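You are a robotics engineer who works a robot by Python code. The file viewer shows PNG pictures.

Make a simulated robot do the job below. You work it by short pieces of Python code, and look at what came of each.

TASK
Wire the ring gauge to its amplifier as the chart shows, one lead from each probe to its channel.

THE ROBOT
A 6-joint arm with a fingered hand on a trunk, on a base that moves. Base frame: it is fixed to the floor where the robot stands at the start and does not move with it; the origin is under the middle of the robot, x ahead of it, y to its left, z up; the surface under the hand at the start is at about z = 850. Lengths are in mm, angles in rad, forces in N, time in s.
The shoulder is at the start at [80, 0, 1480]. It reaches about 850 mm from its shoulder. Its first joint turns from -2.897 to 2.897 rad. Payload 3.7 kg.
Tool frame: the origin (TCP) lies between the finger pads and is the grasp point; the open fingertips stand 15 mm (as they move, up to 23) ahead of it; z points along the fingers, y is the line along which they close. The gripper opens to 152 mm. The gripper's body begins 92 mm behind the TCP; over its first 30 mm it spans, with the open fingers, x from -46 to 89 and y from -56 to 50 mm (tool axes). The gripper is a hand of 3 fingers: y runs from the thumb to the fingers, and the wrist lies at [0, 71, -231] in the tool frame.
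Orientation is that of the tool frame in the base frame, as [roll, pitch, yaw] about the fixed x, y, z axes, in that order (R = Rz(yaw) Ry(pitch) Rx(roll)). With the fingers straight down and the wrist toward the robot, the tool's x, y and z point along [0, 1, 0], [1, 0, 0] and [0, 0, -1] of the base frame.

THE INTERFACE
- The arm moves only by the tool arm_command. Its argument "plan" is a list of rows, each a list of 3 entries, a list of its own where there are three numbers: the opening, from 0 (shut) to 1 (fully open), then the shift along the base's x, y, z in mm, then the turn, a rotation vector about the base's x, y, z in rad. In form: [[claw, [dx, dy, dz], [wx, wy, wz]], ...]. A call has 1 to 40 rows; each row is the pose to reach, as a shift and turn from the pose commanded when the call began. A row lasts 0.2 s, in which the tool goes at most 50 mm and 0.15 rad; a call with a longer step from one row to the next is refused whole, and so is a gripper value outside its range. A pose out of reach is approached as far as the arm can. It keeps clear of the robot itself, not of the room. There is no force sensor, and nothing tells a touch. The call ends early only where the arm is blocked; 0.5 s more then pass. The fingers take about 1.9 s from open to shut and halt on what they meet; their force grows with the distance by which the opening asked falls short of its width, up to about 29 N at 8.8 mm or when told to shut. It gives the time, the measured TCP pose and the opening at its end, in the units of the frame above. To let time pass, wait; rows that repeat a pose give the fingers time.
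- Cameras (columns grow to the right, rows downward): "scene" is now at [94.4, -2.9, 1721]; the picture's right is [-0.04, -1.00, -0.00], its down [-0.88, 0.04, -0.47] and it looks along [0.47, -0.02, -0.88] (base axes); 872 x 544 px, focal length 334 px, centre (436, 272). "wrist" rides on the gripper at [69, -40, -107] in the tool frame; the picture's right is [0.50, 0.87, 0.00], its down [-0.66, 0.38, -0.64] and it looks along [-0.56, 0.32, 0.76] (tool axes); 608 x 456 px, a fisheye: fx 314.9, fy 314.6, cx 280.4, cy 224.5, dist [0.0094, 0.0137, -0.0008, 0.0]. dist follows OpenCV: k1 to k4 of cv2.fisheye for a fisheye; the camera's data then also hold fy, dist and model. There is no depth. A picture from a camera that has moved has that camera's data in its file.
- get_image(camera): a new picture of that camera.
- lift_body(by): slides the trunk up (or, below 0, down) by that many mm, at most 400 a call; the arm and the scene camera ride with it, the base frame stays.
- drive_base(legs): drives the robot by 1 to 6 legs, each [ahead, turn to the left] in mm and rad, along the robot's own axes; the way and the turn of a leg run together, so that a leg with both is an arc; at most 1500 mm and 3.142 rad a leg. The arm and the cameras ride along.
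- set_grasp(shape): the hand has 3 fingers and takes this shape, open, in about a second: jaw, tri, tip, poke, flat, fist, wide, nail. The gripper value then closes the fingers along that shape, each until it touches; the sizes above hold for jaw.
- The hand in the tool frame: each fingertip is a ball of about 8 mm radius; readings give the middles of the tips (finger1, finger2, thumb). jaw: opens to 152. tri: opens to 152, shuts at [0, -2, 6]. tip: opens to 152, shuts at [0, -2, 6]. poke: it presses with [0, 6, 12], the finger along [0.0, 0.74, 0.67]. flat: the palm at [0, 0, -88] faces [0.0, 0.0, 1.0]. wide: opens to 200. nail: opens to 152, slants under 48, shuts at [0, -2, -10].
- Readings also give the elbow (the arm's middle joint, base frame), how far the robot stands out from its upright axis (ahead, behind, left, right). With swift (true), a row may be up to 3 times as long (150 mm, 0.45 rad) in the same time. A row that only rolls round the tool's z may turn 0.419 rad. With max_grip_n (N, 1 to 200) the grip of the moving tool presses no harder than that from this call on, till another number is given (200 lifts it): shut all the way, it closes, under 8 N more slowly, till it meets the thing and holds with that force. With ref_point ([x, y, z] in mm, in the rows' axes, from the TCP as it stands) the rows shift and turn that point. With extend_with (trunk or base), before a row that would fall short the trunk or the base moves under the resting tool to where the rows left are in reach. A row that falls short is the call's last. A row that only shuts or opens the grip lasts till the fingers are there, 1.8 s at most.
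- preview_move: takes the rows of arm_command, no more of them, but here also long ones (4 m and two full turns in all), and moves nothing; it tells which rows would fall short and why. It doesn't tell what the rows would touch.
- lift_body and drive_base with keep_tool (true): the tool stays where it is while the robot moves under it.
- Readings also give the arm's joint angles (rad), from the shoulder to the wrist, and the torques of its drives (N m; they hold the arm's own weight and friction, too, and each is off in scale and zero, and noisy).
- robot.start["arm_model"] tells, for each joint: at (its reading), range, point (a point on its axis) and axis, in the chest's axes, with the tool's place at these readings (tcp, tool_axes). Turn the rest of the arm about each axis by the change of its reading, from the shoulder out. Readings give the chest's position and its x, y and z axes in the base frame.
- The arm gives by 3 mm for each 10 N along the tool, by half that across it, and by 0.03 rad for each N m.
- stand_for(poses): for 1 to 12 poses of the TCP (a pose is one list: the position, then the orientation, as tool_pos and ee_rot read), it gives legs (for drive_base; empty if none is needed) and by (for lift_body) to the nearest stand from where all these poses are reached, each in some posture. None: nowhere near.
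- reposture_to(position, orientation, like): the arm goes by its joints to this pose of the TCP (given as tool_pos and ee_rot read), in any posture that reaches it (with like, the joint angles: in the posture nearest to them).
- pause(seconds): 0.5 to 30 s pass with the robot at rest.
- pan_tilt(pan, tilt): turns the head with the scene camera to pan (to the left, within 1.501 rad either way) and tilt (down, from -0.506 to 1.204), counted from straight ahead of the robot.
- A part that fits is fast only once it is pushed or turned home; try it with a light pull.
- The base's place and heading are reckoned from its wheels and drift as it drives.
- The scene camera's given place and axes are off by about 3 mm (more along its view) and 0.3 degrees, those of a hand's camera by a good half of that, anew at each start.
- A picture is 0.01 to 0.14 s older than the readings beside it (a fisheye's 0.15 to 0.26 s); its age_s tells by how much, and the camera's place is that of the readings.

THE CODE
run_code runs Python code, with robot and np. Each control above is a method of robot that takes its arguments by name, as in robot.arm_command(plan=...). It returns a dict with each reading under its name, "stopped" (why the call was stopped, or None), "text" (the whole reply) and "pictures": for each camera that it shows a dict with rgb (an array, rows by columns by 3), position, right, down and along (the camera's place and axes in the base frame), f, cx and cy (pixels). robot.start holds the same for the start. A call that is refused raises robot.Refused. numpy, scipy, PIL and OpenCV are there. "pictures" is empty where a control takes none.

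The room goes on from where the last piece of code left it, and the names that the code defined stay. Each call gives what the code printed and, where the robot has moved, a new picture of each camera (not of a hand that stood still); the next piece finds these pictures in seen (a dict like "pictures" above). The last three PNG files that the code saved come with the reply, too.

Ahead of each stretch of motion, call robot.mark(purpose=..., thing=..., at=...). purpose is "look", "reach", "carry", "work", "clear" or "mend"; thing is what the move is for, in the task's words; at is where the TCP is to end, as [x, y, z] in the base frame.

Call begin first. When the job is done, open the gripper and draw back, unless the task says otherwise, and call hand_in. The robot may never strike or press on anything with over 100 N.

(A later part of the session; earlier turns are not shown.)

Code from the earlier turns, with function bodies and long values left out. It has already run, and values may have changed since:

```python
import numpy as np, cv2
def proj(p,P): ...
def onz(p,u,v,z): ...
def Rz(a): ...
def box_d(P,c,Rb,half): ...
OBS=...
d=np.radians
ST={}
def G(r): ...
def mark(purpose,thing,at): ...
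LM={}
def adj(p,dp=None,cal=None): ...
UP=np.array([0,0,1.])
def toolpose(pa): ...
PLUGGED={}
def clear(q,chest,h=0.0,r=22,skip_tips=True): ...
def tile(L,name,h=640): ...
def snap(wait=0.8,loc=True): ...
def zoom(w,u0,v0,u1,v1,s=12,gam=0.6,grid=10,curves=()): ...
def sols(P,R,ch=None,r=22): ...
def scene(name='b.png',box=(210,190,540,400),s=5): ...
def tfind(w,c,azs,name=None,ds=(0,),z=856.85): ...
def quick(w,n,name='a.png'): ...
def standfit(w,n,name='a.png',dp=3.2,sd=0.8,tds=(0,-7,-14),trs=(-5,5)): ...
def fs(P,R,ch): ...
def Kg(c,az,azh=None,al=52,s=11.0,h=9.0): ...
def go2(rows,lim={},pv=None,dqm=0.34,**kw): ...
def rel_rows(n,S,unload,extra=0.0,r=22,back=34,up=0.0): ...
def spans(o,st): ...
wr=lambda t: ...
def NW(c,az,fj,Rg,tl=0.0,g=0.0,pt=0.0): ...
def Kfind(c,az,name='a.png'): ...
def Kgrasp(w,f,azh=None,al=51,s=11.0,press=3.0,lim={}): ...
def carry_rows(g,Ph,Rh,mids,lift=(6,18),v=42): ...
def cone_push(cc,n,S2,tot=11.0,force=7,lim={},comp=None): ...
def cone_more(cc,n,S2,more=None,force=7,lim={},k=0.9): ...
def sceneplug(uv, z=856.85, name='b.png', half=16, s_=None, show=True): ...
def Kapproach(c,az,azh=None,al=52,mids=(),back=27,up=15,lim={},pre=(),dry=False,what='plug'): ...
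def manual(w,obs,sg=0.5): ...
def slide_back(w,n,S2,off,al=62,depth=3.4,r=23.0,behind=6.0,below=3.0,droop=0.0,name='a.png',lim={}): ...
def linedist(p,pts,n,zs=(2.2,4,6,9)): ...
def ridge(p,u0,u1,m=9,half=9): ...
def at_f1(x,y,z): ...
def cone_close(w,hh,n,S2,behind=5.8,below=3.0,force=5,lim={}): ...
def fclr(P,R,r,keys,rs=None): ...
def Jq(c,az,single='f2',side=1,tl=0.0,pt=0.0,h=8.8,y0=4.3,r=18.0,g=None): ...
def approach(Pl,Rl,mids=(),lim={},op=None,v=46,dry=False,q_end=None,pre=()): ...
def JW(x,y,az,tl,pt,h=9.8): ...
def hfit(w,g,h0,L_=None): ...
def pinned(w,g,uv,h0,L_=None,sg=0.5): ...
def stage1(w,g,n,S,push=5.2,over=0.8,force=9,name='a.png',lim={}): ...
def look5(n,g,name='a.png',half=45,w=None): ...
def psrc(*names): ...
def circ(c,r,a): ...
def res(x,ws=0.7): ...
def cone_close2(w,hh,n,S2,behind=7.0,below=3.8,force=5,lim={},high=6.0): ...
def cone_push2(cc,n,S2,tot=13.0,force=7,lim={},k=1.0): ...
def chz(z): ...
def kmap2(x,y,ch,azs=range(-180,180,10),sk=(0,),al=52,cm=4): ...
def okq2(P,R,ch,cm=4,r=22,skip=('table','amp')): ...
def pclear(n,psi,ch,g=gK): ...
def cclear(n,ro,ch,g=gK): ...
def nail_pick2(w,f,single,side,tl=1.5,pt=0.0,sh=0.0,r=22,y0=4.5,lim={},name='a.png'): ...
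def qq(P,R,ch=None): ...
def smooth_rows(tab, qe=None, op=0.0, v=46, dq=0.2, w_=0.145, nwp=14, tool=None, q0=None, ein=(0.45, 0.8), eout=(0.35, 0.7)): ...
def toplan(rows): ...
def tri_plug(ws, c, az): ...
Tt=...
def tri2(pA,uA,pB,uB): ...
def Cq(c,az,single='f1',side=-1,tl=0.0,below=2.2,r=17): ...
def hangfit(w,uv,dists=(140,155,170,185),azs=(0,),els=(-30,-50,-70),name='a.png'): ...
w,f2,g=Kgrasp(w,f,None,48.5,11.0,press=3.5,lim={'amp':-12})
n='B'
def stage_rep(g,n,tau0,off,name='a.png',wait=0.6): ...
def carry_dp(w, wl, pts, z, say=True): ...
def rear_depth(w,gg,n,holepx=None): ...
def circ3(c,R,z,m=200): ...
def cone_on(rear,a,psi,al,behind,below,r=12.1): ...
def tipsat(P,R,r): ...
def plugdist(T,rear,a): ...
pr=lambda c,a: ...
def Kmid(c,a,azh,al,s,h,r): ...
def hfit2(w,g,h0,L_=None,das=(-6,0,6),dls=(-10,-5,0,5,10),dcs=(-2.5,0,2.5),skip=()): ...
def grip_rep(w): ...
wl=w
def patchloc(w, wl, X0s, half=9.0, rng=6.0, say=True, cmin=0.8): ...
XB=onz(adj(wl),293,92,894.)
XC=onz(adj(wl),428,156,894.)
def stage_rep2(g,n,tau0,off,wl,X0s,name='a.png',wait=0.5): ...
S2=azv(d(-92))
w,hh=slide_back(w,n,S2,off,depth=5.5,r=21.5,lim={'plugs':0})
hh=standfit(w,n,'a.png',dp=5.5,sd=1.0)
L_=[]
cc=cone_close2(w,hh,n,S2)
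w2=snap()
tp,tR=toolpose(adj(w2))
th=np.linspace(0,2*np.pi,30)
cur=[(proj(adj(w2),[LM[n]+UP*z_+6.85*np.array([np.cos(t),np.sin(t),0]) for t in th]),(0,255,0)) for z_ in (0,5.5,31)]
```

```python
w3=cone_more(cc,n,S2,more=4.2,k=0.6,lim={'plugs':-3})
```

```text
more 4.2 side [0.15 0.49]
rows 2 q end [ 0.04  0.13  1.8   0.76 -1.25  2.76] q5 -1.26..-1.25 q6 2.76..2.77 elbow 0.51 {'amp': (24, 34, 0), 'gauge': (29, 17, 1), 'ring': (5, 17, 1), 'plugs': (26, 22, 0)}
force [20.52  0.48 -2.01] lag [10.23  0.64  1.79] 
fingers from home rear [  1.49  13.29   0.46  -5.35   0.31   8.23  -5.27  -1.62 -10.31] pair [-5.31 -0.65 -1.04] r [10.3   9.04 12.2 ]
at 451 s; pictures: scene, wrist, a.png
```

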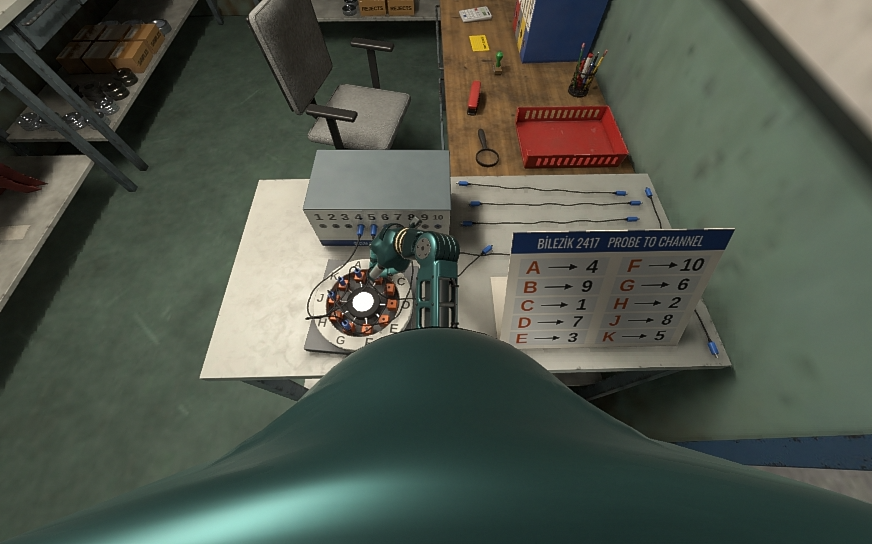

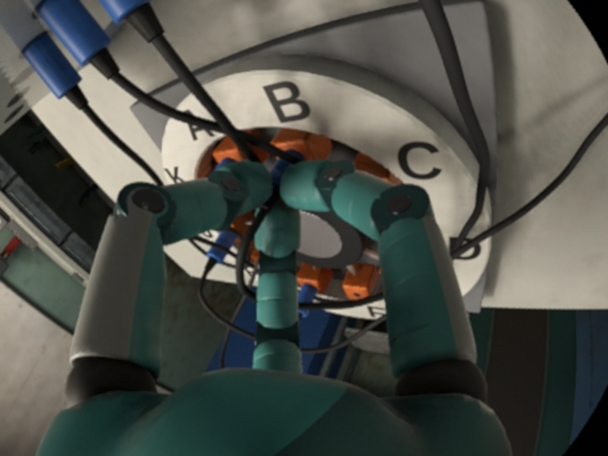

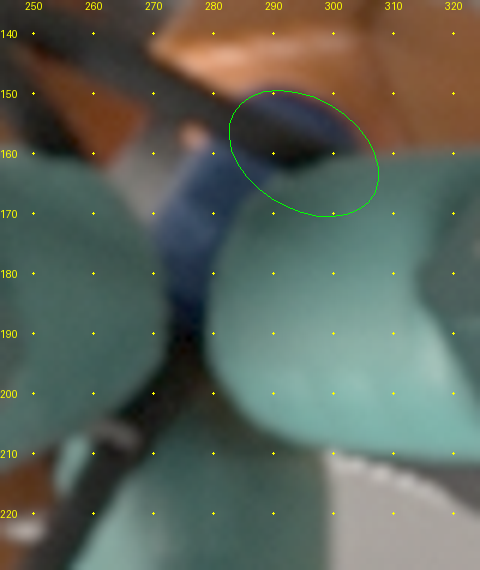

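```python
rows=rel_rows(n,S2,10,r=23,back=26)
rows[-2]=(rows[-2][0],expR(UP*0.05)@rows[-2][1],rows[-2][2]); rows[-1]=(rows[-1][0],expR(UP*0.12)@rows[-1][1],rows[-1][2])
mark('clear','plug in probe B',rows[-1][0])
go2(rows,{'ring':-6,'amp':-6,'plugs':-6},max_grip_n=12)
w=snap(); patchloc(w,wl,[XB,XC]); hq=quick(w,n)
```

```text
Traceback (most recent call last):
  File "code376", line 2, in <module>
    rows[-2]=(rows[-2][0],expR(UP*0.05)@rows[-2][1],rows[-2][2]); rows[-1]=(rows[-1][0],expR(UP*0.12)@rows[-1][1],rows[-1][2])
                          ^^^^
NameError: name 'expR' is not defined
at 451 s; pictures: none, as the robot has not moved
```

```python
rows=rel_rows(n,S2,10,r=23,back=26)
rows[-2]=(rows[-2][0],Rz(0.05)@rows[-2][1],rows[-2][2]); rows[-1]=(rows[-1][0],Rz(0.12)@rows[-1][1],rows[-1][2])
print(Rz(0.12))
mark('clear','plug in probe B',rows[-1][0])
go2(rows,{'ring':-6,'amp':-6,'plugs':-6},max_grip_n=12)
w=snap(); patchloc(w,wl,[XB,XC]); hq=quick(w,n)
```

```text
[[ 0.99 -0.12  0.  ]
 [ 0.12  0.99  0.  ]
 [ 0.    0.    1.  ]]
rows 5 q end [ 0.09  0.22  1.84  0.83 -1.45  2.75] q5 -1.45..-1.26 q6 2.75..2.81 elbow 0.51 {'amp': (22, 34, 3), 'ring': (9, 17, 0), 'plugs': (27, 22, 1)}
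[571.8 187.7 894. ] corr 0.99 [0.   2.75]
[527.5 142.7 894. ] corr 0.95 [0.25 2.5 ]
loc ['_0', '_1'] [-0.14 -2.22 -0.12] [-1.5  0.3  0.2] res [0.27 0.24]
B: tip depth 9.1 right -0.0 down -0.0; tilt right 0.6 down -1.7; rms 0.39 n 64 [0.8 0.9]
at 453 s; pictures: scene, wrist, a.png
```

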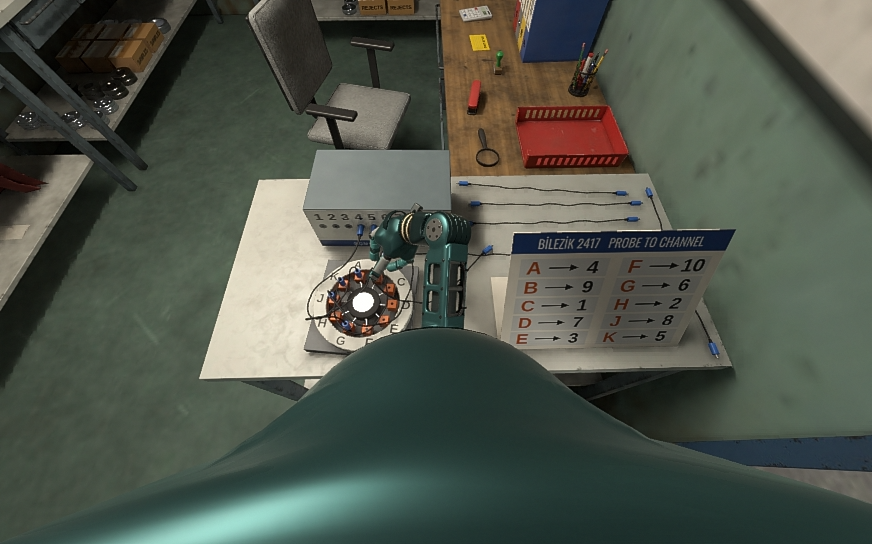

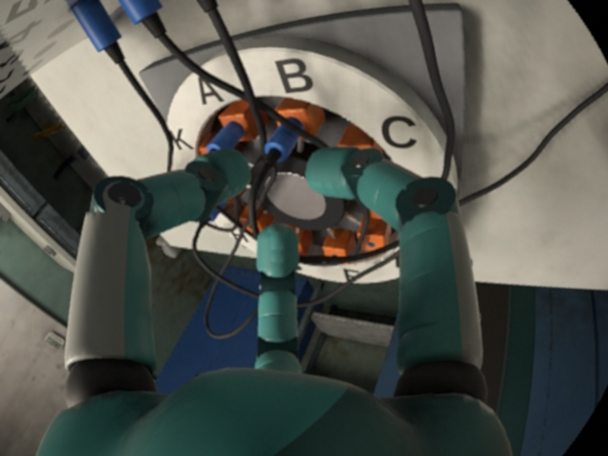

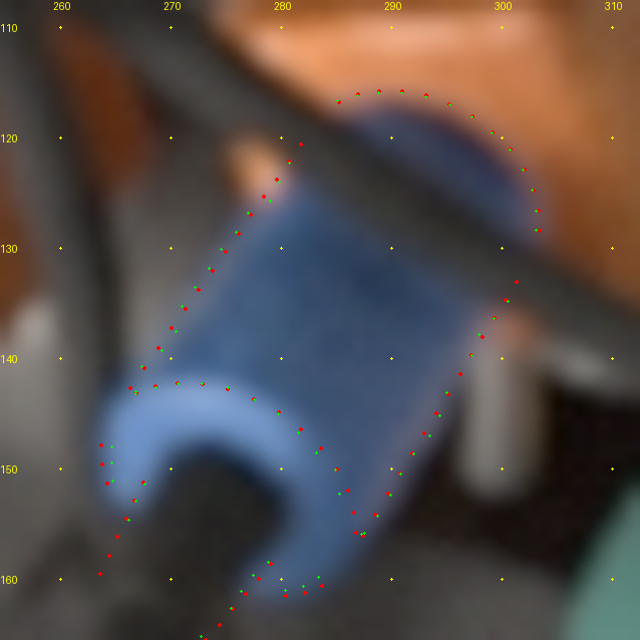

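```python
PLUGGED['B']=(LM['B'].copy(),UP.copy())
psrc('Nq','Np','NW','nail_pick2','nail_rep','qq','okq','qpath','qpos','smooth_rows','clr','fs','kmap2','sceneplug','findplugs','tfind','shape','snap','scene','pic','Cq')
```

```text
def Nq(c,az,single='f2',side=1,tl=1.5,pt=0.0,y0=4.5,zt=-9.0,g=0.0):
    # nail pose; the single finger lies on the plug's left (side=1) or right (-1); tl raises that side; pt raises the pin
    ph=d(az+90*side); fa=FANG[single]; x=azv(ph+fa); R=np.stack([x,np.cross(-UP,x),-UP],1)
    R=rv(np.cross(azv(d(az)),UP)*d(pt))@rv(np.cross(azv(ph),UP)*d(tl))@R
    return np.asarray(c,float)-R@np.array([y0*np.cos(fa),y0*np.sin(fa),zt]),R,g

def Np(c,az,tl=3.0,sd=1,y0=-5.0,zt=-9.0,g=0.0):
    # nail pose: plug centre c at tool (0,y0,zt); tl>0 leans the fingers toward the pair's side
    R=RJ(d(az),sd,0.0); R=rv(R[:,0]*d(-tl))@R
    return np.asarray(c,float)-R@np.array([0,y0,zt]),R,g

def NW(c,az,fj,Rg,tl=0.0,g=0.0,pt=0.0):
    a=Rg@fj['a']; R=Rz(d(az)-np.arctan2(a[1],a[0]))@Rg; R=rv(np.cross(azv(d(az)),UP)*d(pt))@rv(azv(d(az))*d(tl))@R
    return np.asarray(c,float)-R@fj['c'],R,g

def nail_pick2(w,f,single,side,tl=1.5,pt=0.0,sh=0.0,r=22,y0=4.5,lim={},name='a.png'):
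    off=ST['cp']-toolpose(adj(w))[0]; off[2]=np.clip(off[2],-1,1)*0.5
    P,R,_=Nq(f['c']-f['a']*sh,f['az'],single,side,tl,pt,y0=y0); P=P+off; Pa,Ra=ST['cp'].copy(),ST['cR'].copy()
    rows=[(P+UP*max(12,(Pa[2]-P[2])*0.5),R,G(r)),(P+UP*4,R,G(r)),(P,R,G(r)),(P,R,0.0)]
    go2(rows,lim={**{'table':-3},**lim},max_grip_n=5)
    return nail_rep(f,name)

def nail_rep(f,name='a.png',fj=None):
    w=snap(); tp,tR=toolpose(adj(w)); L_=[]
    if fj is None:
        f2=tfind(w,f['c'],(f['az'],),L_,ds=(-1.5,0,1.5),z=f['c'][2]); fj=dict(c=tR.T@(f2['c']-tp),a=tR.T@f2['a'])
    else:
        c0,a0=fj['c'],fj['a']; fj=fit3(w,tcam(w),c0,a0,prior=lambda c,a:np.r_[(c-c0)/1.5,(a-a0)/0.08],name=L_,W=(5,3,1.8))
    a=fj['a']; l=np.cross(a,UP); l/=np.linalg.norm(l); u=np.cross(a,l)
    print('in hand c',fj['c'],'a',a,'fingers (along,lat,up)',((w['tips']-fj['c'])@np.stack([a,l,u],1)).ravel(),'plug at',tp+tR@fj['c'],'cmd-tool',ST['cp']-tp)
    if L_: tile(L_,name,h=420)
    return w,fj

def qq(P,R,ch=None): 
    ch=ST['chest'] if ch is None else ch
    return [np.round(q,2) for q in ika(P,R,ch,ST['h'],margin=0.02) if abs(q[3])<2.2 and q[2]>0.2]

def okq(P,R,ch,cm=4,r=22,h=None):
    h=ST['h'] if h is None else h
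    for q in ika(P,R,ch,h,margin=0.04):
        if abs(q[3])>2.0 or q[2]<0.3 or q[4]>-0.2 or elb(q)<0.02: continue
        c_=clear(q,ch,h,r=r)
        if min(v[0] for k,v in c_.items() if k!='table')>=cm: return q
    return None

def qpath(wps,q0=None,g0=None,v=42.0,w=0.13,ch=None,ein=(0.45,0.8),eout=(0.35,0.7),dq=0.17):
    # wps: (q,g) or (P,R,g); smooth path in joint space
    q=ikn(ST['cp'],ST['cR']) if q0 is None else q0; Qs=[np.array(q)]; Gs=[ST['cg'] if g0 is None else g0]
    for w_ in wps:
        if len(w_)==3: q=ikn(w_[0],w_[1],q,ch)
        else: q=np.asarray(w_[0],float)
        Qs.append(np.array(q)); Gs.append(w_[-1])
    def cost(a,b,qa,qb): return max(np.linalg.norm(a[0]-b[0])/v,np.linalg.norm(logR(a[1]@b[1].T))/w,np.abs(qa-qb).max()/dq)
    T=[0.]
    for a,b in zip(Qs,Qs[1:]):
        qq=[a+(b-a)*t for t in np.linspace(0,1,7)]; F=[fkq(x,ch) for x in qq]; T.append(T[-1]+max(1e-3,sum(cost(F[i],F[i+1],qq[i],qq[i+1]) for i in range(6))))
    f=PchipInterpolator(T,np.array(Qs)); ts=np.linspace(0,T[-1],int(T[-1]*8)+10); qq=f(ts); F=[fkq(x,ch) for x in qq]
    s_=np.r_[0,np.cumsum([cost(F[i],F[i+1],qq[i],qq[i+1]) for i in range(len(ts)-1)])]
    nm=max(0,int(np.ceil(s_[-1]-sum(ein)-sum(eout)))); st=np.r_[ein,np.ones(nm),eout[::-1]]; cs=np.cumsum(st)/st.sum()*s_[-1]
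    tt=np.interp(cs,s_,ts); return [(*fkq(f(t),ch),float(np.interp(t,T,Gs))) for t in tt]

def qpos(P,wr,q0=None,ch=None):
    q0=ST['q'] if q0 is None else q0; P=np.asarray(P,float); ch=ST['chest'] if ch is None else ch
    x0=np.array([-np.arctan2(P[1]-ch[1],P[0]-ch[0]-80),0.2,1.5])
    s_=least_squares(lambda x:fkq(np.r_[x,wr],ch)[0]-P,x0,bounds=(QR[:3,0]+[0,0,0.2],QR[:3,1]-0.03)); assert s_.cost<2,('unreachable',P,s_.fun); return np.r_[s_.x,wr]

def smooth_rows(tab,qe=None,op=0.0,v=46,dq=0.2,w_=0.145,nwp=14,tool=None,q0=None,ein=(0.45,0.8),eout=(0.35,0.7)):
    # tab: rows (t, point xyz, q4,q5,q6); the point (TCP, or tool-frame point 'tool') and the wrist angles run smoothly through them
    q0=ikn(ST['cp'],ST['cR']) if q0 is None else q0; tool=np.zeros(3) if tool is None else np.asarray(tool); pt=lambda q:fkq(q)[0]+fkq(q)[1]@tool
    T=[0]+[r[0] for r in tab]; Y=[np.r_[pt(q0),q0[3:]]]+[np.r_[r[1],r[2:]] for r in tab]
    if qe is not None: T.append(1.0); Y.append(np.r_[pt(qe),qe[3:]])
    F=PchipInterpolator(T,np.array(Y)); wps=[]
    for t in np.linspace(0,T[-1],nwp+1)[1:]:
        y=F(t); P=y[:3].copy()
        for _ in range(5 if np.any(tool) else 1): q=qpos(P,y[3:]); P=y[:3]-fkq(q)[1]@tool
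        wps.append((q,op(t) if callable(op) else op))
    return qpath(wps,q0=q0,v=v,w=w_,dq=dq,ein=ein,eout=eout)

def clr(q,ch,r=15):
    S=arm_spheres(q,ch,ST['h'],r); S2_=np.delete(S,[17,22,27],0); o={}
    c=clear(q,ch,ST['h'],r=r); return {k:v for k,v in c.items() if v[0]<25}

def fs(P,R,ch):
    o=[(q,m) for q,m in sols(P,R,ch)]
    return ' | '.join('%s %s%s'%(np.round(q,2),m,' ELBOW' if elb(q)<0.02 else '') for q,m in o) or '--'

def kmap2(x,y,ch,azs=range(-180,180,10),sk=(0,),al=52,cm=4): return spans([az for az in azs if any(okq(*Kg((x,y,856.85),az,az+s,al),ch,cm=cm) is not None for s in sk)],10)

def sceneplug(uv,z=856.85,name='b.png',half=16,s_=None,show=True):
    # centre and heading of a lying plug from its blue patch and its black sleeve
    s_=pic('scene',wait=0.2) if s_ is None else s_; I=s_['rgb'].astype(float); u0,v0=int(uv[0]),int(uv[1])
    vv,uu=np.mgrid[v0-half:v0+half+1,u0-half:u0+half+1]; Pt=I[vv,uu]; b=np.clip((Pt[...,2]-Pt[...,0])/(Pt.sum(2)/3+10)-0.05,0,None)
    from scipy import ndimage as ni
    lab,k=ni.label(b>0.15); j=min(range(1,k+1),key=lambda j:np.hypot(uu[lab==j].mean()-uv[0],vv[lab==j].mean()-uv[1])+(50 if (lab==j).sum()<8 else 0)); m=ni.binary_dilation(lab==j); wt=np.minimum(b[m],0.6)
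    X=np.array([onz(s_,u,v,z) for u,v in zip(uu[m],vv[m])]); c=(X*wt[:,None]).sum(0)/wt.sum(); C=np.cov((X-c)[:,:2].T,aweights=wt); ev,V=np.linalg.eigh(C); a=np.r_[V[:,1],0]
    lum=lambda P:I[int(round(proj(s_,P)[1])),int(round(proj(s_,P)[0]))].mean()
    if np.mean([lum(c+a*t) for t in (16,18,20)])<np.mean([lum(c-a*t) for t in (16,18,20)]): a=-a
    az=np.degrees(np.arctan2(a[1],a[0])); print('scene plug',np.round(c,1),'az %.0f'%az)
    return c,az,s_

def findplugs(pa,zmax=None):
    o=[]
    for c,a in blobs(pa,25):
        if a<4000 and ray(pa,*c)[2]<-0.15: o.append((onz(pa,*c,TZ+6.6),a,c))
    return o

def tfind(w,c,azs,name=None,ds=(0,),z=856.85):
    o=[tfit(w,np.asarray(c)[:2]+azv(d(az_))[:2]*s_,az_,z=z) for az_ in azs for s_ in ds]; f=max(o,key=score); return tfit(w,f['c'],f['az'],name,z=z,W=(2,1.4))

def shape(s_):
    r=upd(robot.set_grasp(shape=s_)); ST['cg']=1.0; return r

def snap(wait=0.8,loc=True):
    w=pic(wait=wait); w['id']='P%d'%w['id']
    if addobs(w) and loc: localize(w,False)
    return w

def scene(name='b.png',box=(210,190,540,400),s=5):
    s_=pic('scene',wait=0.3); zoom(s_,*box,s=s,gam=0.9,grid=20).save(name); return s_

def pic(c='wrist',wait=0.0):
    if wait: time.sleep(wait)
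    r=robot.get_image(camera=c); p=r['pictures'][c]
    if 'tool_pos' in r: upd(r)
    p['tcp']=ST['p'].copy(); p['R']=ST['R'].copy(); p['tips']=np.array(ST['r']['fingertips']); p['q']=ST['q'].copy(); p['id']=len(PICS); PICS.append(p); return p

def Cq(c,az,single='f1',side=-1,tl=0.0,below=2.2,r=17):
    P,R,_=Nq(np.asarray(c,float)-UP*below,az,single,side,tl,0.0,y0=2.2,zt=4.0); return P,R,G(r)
at 453 s; pictures: none, as the robot has not moved
```

```python
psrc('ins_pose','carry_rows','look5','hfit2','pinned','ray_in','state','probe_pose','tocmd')
s_=scene('b.png',box=(280,160,560,380),s=5)
c,az,_=sceneplug((487,250),s_=s_)
print(OBS)
```

```text
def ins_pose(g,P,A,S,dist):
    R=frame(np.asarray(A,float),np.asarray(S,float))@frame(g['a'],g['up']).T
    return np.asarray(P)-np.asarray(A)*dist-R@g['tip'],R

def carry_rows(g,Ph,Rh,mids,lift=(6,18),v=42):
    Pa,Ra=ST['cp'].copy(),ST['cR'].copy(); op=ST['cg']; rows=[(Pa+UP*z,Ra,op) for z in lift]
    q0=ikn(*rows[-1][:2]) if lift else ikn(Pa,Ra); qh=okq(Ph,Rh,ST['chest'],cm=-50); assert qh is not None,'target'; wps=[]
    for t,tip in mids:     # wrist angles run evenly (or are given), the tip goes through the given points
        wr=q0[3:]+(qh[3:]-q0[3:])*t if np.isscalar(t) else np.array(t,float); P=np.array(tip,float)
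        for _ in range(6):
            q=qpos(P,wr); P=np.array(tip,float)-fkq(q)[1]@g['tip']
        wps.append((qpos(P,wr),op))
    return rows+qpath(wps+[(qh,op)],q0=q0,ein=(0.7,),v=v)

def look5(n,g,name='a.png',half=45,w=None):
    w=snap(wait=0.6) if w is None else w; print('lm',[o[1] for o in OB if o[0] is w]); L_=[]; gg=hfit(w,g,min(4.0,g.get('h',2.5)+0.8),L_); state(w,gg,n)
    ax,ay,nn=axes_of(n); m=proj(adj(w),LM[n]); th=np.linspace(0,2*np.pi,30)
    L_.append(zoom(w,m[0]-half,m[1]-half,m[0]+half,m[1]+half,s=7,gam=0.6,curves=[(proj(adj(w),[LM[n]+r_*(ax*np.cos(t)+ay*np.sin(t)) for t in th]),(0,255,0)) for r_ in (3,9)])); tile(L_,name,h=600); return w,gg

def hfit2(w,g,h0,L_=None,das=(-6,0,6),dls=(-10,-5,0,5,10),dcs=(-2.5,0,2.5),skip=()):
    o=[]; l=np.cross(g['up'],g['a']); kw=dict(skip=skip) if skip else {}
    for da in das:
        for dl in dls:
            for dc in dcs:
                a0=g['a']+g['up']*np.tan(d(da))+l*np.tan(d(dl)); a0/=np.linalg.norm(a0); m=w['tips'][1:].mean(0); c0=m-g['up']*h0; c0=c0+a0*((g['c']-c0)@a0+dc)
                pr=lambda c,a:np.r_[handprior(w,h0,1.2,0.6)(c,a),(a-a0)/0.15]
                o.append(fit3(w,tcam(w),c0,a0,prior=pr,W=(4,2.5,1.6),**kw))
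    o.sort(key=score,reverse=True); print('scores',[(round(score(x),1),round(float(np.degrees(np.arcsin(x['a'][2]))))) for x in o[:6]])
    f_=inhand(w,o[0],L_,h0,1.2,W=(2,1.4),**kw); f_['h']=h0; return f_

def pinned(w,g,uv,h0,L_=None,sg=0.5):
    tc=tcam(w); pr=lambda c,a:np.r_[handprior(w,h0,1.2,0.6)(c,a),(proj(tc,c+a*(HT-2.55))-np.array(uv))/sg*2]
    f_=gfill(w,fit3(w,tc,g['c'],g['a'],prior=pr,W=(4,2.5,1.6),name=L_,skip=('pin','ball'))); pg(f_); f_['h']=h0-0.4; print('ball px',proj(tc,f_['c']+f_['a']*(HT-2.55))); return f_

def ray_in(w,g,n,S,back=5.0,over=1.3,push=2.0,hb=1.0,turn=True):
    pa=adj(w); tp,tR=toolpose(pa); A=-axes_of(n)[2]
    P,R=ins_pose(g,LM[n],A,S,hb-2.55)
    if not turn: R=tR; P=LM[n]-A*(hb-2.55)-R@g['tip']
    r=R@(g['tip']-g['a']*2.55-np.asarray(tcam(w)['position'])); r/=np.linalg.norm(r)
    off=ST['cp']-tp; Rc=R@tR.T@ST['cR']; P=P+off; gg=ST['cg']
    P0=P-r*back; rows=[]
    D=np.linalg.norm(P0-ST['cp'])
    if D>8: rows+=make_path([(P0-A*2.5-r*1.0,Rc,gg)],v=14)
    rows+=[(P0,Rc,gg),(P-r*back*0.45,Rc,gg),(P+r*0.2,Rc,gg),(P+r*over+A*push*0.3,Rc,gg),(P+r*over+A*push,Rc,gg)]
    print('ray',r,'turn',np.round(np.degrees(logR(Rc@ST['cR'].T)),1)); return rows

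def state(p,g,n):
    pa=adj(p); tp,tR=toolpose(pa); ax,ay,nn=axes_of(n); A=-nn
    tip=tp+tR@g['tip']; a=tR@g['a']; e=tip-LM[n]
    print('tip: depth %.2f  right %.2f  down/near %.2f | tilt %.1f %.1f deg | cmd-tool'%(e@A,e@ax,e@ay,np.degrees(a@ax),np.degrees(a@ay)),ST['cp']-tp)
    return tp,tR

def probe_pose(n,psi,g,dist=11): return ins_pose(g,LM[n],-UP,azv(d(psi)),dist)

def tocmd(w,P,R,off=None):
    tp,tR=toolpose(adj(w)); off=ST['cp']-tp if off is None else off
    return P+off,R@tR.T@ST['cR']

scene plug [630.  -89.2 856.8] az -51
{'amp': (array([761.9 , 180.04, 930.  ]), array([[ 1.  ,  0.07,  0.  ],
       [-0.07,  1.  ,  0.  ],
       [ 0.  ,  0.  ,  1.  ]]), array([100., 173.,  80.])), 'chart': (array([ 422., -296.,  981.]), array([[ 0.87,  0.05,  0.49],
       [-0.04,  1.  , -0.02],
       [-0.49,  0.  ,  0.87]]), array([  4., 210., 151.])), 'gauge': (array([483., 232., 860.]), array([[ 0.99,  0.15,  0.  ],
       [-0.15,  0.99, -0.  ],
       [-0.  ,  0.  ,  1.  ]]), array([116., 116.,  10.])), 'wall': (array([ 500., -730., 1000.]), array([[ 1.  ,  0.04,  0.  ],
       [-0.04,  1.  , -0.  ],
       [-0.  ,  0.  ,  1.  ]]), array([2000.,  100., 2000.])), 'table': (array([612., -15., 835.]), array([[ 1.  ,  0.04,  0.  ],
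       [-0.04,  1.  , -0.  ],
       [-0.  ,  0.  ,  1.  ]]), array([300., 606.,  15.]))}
at 453 s; pictures: b.png
```

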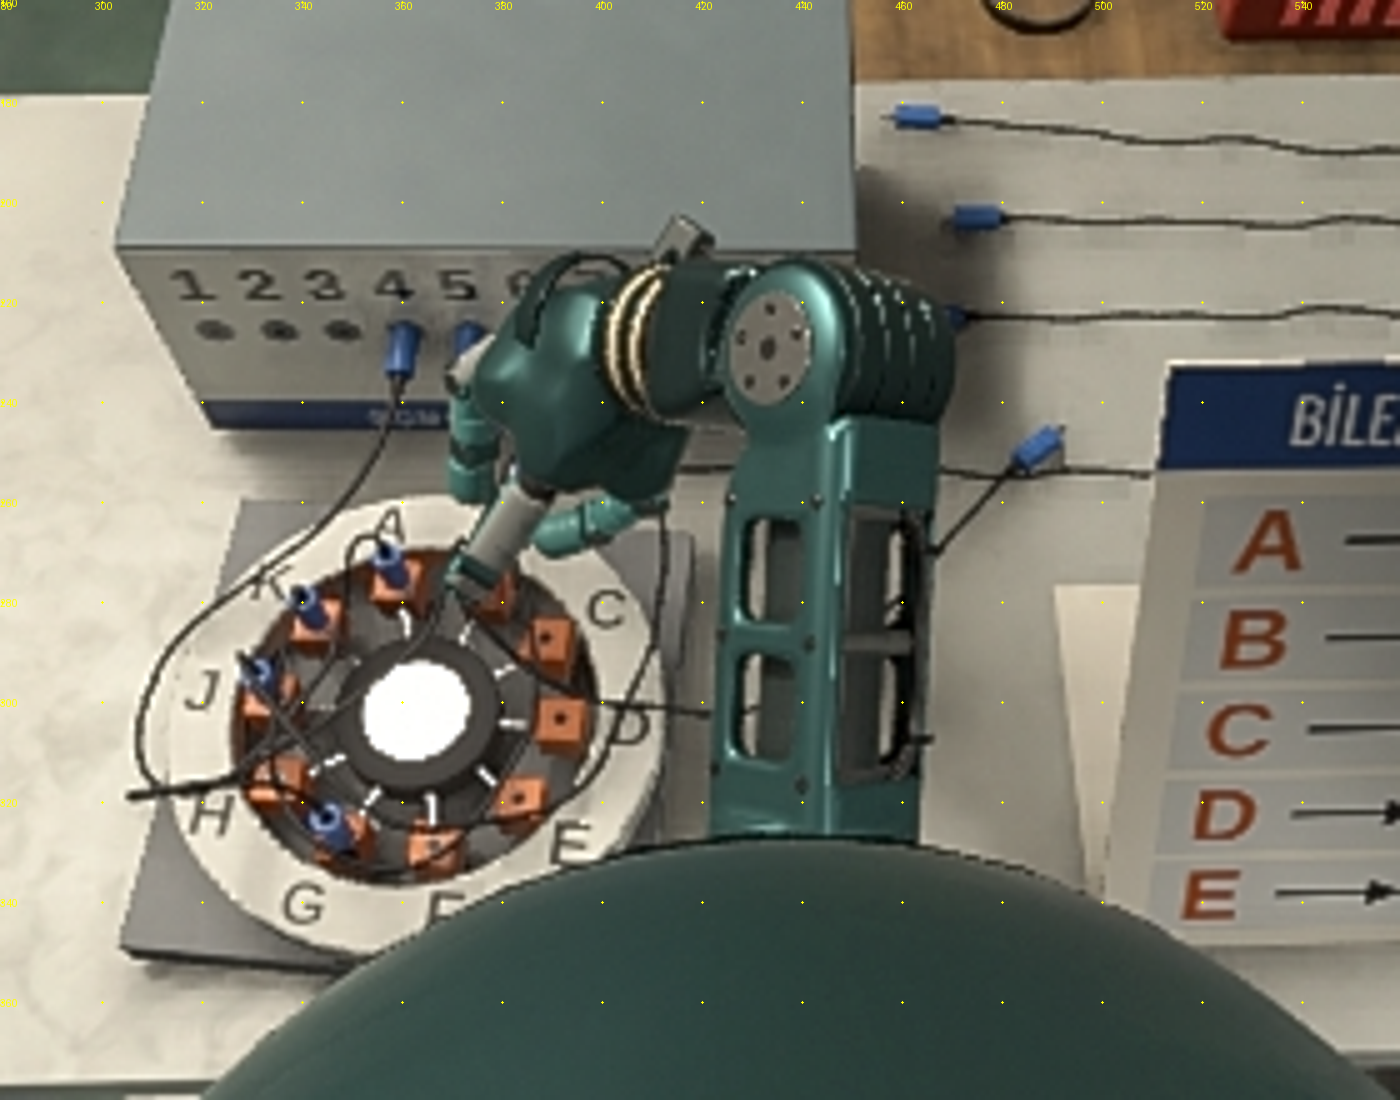

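```python
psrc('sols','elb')
for ch in (ST['chest'],ST['chest']+[0,0,-100],ST['chest']+[0,0,90]):
  print(ch)
  for azh in (-75,-63,-51,-39,-27):
    for al in (48,56):
        P,R=Kg((630,-89,856.85),-51,azh,al); print(azh,al,fs(P,R,ch))
```

```text
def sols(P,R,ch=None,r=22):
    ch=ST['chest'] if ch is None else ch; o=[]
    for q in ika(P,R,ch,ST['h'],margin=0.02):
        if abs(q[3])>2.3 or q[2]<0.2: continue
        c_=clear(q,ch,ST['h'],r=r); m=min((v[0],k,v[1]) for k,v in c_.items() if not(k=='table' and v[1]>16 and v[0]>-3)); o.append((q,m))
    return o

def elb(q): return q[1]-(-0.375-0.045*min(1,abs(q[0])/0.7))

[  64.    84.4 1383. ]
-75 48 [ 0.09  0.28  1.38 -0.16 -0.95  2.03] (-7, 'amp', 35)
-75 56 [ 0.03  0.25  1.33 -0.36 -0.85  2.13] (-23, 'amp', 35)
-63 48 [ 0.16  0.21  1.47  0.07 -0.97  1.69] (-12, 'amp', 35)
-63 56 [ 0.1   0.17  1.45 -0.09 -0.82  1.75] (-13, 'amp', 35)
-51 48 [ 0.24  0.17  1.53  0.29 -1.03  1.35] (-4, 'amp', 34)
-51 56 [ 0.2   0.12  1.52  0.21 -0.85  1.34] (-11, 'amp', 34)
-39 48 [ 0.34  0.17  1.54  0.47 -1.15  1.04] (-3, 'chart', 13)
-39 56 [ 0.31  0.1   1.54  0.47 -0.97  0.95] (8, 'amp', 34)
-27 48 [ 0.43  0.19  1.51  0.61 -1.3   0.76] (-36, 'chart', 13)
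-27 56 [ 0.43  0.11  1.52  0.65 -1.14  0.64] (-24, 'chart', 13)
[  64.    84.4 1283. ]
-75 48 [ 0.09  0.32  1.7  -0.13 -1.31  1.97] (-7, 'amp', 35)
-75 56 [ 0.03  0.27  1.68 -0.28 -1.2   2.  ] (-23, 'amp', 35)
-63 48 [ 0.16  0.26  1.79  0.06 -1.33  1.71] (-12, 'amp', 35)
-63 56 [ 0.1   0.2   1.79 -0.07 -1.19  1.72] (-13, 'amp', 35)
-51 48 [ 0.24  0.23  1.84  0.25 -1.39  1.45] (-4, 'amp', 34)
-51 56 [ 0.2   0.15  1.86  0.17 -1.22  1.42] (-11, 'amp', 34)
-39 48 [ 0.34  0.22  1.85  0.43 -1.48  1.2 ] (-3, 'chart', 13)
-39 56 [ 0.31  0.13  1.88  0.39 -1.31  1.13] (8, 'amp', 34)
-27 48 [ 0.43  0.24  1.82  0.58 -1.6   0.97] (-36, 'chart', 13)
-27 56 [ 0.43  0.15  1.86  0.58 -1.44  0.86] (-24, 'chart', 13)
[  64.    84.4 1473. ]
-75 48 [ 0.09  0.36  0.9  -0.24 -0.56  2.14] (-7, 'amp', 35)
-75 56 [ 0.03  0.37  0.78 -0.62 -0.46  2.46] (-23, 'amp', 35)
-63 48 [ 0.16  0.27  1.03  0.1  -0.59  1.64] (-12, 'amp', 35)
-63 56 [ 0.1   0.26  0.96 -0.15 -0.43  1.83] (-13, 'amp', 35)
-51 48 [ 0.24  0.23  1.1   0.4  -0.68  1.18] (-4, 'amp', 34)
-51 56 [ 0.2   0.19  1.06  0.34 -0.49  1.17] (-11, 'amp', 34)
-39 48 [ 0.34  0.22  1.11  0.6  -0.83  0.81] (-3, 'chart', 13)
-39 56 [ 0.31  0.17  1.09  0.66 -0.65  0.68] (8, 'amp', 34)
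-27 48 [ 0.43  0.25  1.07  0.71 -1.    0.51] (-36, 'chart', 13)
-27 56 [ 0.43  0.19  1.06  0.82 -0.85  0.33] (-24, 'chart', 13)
at 453 s; pictures: none, as the robot has not moved
```

```python
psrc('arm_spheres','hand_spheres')
ch=ST['chest']
for al in (44,47,50,53):
  o=[]
  for azh in (-54,-51,-48,-45,-42,-39):
        P,R=Kg((630,-89,856.85),-51,azh,al); s=sols(P-UP*5,R,ch)
        c_=clear(s[0][0],ch,ST['h'],r=22); o.append('%d: a%d c%d'%(azh,c_['amp'][0],c_['chart'][0]))
  print(al,o)
```

```text
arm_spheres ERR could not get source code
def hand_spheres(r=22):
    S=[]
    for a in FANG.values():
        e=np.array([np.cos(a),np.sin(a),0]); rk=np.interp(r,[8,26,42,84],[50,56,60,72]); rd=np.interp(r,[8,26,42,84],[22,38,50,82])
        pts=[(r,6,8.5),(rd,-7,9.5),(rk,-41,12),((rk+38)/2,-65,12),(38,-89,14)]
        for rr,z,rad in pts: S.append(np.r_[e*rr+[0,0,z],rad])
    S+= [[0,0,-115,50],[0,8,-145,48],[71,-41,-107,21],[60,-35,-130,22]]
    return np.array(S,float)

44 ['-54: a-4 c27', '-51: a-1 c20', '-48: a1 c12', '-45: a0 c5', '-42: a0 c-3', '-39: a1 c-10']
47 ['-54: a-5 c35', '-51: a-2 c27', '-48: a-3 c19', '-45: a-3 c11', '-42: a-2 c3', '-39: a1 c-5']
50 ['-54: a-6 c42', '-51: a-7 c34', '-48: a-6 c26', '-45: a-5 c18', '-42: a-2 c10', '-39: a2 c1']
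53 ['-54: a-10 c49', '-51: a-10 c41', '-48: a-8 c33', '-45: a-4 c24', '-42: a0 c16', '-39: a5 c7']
at 453 s; pictures: none, as the robot has not moved
```

```python
Pa,Ra=ST['cp'].copy(),ST['cR'].copy(); print(Pa,Ra[:,2])
mids=[(0.03,Pa-Ra[:,2]*35+UP*15,G(23)),(0.2,(552,135,1030),G(23)),(0.55,(565,50,1020),G(22)),(0.88,(590,-35,955),G(22))]
rows=Kapproach((630,-89),-51,-41,54,mids,dry=True,back=30,up=15)
```

```text
[543.26 183.41 961.04] [-0.04  0.46 -0.89]
0 [544. 179. 974.] [ 0.1   0.2   1.92  0.83 -1.46  2.75] z [ 0.   0.5 -0.9] 
2 [ 544.  165. 1013.] [ 0.12  0.14  2.14  0.82 -1.44  2.68] z [ 0.2  0.4 -0.9] 
4 [ 550.  144. 1030.] [ 0.12  0.09  2.26  0.77 -1.4   2.5 ] z [ 0.4  0.3 -0.9] 
6 [ 554.  112. 1020.] [ 0.13  0.02  2.29  0.7  -1.35  2.26] z [ 0.5  0.1 -0.9] 
8 [ 557.   73. 1013.] [ 0.15 -0.04  2.3   0.63 -1.3   2.  ] z [ 0.6 -0.1 -0.8] 
10 [ 572.   35. 1023.] [ 0.17 -0.06  2.29  0.56 -1.25  1.77] z [ 0.7 -0.3 -0.7] 
12 [586.  -8. 994.] [ 0.2  -0.05  2.15  0.49 -1.19  1.5 ] z [ 0.7 -0.4 -0.6] 
14 [595. -49. 935.] [ 0.25 -0.02  1.92  0.41 -1.13  1.24] z [ 0.6 -0.5 -0.6] 
16 [610. -72. 904.] [ 0.27  0.05  1.75  0.38 -1.11  1.13] z [ 0.6 -0.5 -0.6] 
rows 17 q end [ 0.27  0.05  1.75  0.38 -1.11  1.13] q5 -1.46..-1.11 q6 1.13..2.75 elbow 0.33 {'amp': (20, 34, 16)}
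at 453 s; pictures: none, as the robot has not moved
```

```python
w,f=Kapproach((630,-89),-51,-41,54,mids,back=30,up=15,what='free plug of the lead in probe B')
s_=scene('b.png',box=(280,200,520,360),s=6)
```

```text
rows 17 q end [ 0.27  0.05  1.75  0.38 -1.11  1.13] q5 -1.46..-1.11 q6 1.13..2.75 elbow 0.33 {'amp': (20, 34, 16)}
{'c': array([629.24, -87.31, 856.85]), 'a': array([ 0.61, -0.79, -0.  ]), 'n': 36, 'inl': 33.352337162060415, 'rms': 0.18, 'az': -52.34435911613361, 'sd': array([0.3, 1.1])} cmd-tool [ 2.77 -0.45  0.9 ]
at 456 s; pictures: scene, wrist, a.png, b.png
```

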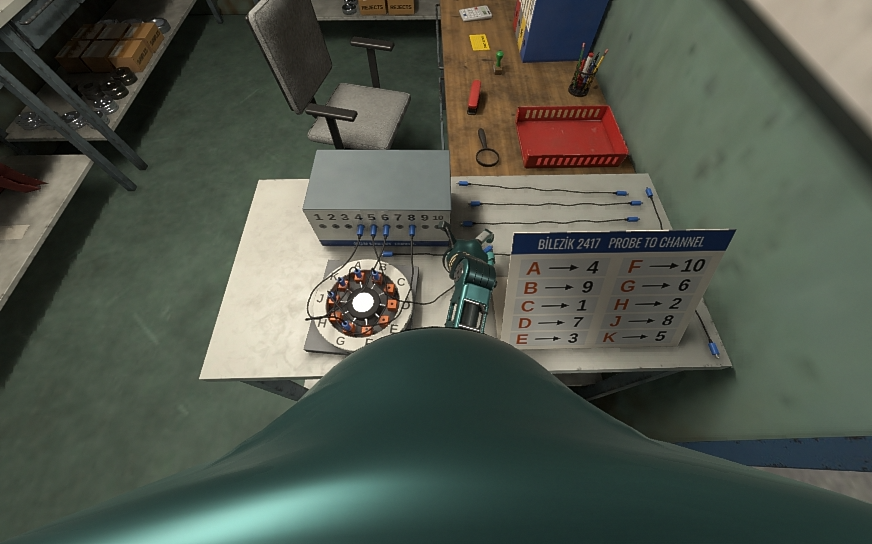

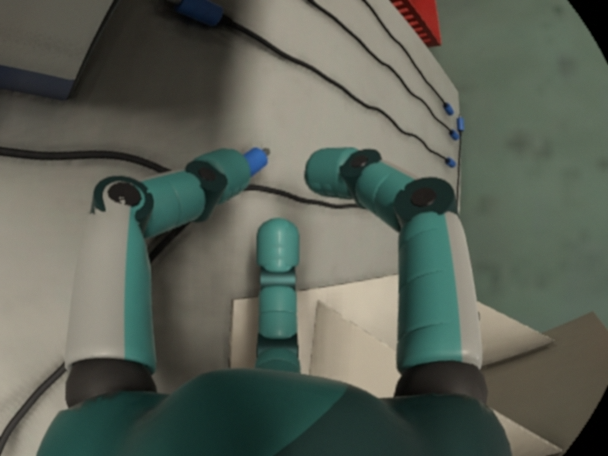

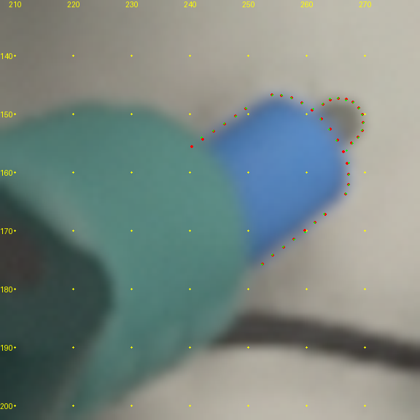

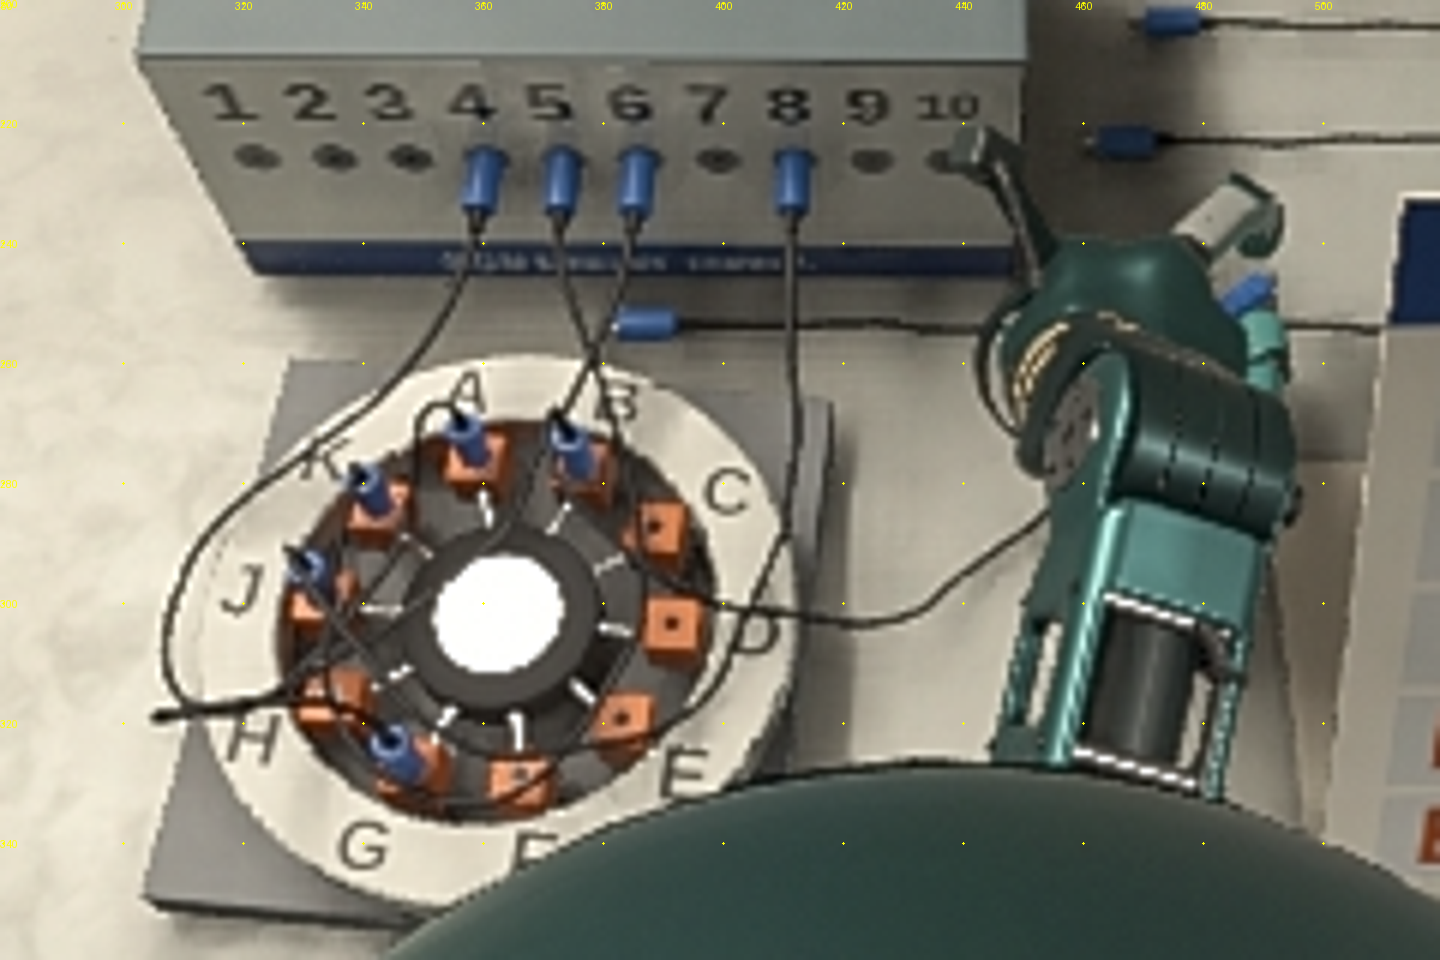

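```python
pa=adj(w); a=f['a']; l=np.cross(UP,a)
for uv in [(100,154),(135,159),(160,169),(250,186.5),(260,188.5),(270,191),(300,199.5),(340,206)]:
    X=onz(pa,*uv,851.7); print(uv,np.round(X,1),'s,lat',np.round([(X-f['c'])@a+12.85,(X-f['c'])@l],1))
for uv in [(175,234),(155,252),(50,379),(0,445)]:
    X=onz(pa,*uv,852.5); print(uv,np.round(X,1),'s,lat',np.round([(X-f['c'])@a+12.85,(X-f['c'])@l],1))
for al,azh in ((53,-41),(50,-43),(48,-46)):
    P,R=Kg(f['c'],f['az'],azh,al,11); s=sols(P-UP*5,R); print(al,azh,clear(s[0][0],ST['chest'],ST['h'],r=22))
    cam=P-UP*5+R@np.array([69,-40,-107]); print('cam',cam,box_d(cam[None],*OBS['amp']))
```

```text
(100, 154) [626.7  -5.9 851.7] s,lat [-53.2  47.7]
(135, 159) [626.2 -23.7 851.7] s,lat [-39.4  36.5]
(160, 169) [622.7 -37.5 851.7] s,lat [-30.6  25.3]
(250, 186.5) [619.  -96.7 851.7] s,lat [ 14.  -13.8]
(260, 188.5) [ 618.5 -104.8  851.7] s,lat [ 20.1 -19.2]
(270, 191) [ 617.7 -113.4  851.7] s,lat [ 26.4 -25.1]
(300, 199.5) [ 614.3 -142.7  851.7] s,lat [ 47.6 -45.7]
(340, 206) [ 612.7 -193.   851.7] s,lat [ 86.4 -77.6]
(175, 234) [590.1 -47.8 852.5] s,lat [-42.4  -6.8]
(155, 252) [581.  -36.7 852.5] s,lat [-56.7  -7.3]
(50, 379) [521.2  22.  852.5] s,lat [-139.7  -18.8]
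(0, 445) [487.1  56.5 852.5] s,lat [-187.8  -24.7]
53 -41 {'amp': (2, 34), 'chart': (14, 13), 'gauge': (93, 32), 'wall': (526, 28), 'table': (7, 24), 'ring': (108, 33), 'plugs': (75, 35)}
cam [626.9    6.78 962.69] [24.57]
50 -43 {'amp': (-3, 34), 'chart': (14, 13), 'gauge': (95, 32), 'wall': (527, 28), 'table': (10, 24), 'ring': (112, 33), 'plugs': (78, 35)}
cam [634.25   2.94 965.67] [19.66]
48 -46 {'amp': (-5, 34), 'chart': (18, 13), 'gauge': (95, 32), 'wall': (526, 18), 'table': (11, 24), 'ring': (113, 33), 'plugs': (80, 35)}
cam [641.55  -0.26 967.48] [16.97]
at 456 s; pictures: none, as the robot has not moved
```

```python
cN=np.array([599.,-54,856.85]); P,R=Kg(cN,-50,-50,48,11); print(fs(P-UP*5,R,ST['chest']))
off=ST['cp']-toolpose(adj(w))[0]; off[2]=0.4
Pk,Rk=Kg(f['c'],f['az'],-42,54,4.5,9.0); Pk=Pk+off*[0.7,0.7,1]; Pa=ST['cp']; dz=0.5*np.sin(d(54)); D=Pk-Pa; press=1.5
rows=[(Pa+D*[0.45,0.45,0.3],Rk,G(22)),(Pa+D*[0.9,0.9,0.7],Rk,G(22)),(Pk,Rk,G(22)),(Pk-UP*(dz*2.5+press*0.4),Rk,G(19.5)),(Pk-UP*(dz*5+press*0.8),Rk,G(17)),(Pk-UP*(dz*6+press),Rk,G(13.5))]
mark('reach','free plug of the lead in probe B',rows[-1][0])
go2(rows,{'table':-3},max_grip_n=6)
w=snap(); grip_rep(w); pa=adj(w); tp,tR=toolpose(pa); Tt=w['tips']@tR.T+tp; L_=[]
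f2=tfind(w,f['c'],(f['az'],f['az']+8),L_,ds=(-2,0,2.5)); print(f2,((Tt-f2['c'])@np.stack([f2['a'],np.cross(UP,f2['a']),UP],1)).ravel()); tile(L_,'a.png',h=420)
```

```text
[ 0.17  0.06  1.66  0.25 -1.03  1.41] (11, 'amp', 34)
rows 6 q end [ 0.27  0.1   1.55  0.4  -0.97  1.08] q5 -1.06..-0.97 q6 1.08..1.13 elbow 0.46 {'amp': (2, 34, 2), 'chart': (24, 13, 2), 'table': (9, 24, 4)}
Traceback (most recent call last):
  File "code387", line 6, in <module>
    go2(rows,{'table':-3},max_grip_n=6)
    ~~~^^^^^^^^^^^^^^^^^^^^^^^^^^^^^^^^
  File "code195", line 18, in go2
    audit(rows,lim,dqm=dqm); return run(rows,pv=(len(rows)>6 if pv is None else pv),quiet=True,**kw)
    ~~~~~^^^^^^^^^^^^^^^^^^
  File "code195", line 15, in audit
    if bad: raise RuntimeError('audit: '+'; '.join(bad))
            ^^^^^^^^^^^^^^^^^^^^^^^^^^^^^^^^^^^^^^^^^^^^
RuntimeError: audit: amp (2, 34, 2)
at 456 s; pictures: none, as the robot has not moved
```

```python
go2(rows,{'table':-3,'amp':0},max_grip_n=6)
w=snap(); grip_rep(w); pa=adj(w); tp,tR=toolpose(pa); Tt=w['tips']@tR.T+tp; L_=[]
f2=tfind(w,f['c'],(f['az'],f['az']+8),L_,ds=(-2,0,2.5)); print(f2,((Tt-f2['c'])@np.stack([f2['a'],np.cross(UP,f2['a']),UP],1)).ravel()); tile(L_,'a.png',h=420)
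```

```text
rows 6 q end [ 0.27  0.1   1.55  0.4  -0.97  1.08] q5 -1.06..-0.97 q6 1.08..1.13 elbow 0.46 {'amp': (2, 34, 2), 'chart': (24, 13, 2), 'table': (9, 24, 4)}
gap 19.8 r [13.09 15.31 16.3 ] z [4.5 5.3 4.6] half 13.72
{'c': array([631.99, -87.8 , 856.85]), 'a': array([ 0.7 , -0.71,  0.  ]), 'n': 45, 'inl': 28.273178687773292, 'rms': 0.57, 'az': -45.58507379324762, 'sd': array([0.2, 0.5])} [ -0.62  -0.15  20.8  -11.51 -12.87   3.31 -13.88  14.45   4.04]
at 458 s; pictures: scene, wrist, a.png
```

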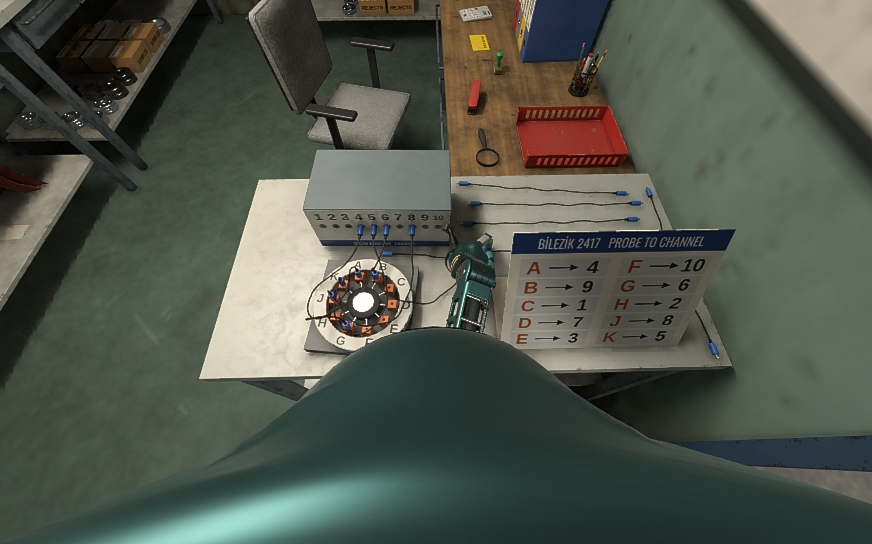

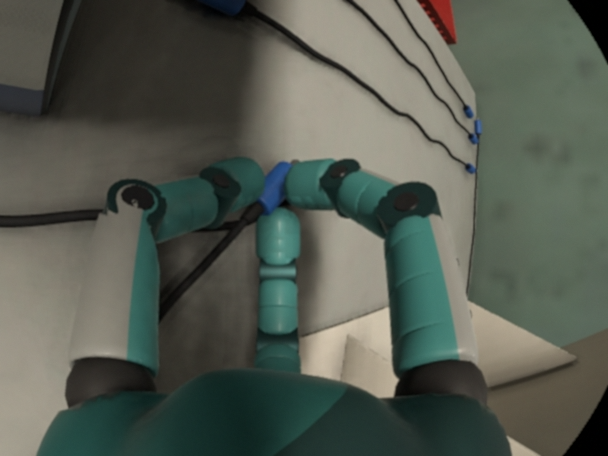

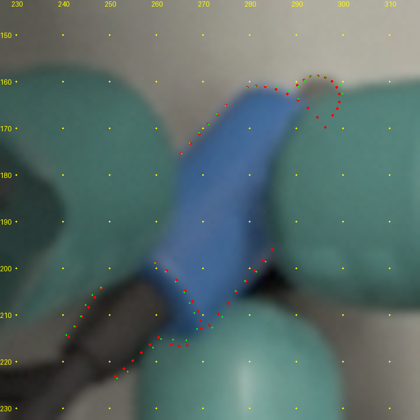

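```python
Pa,Ra=ST['cp'].copy(),ST['cR'].copy(); op=ST['cg']; Dv=np.array([599-631,-54+88,0.]); Rn=Rz(d(-6))@Ra
rows=[(Pa+UP*4+Dv*0.05,Ra,op),(Pa+UP*6+Dv*0.4,Rz(d(-2))@Ra,op),(Pa+UP*5+Dv*0.8,Rz(d(-4.5))@Ra,op),(Pa+UP*0.5+Dv,Rn,op)]
mark('carry','free plug, off the other cord',rows[-1][0])
go2(rows,{'table':-3,'amp':0},max_grip_n=6)
w=snap(); grip_rep(w); zoom(w,200,130,340,260,s=5,gam=0.8).save('a.png')
```

```text
rows 4 q end [ 0.14 -0.    1.67  0.21 -0.91  1.37] q5 -0.98..-0.91 q6 1.09..1.37 elbow 0.38 {'amp': (4, 34, 0), 'chart': (26, 13, 0), 'table': (10, 24, 3)}
gap 17.3 r [13.07 15.31 15.11] z [3.4 5.3 4.2] half 13.00
at 460 s; pictures: scene, wrist, a.png
```

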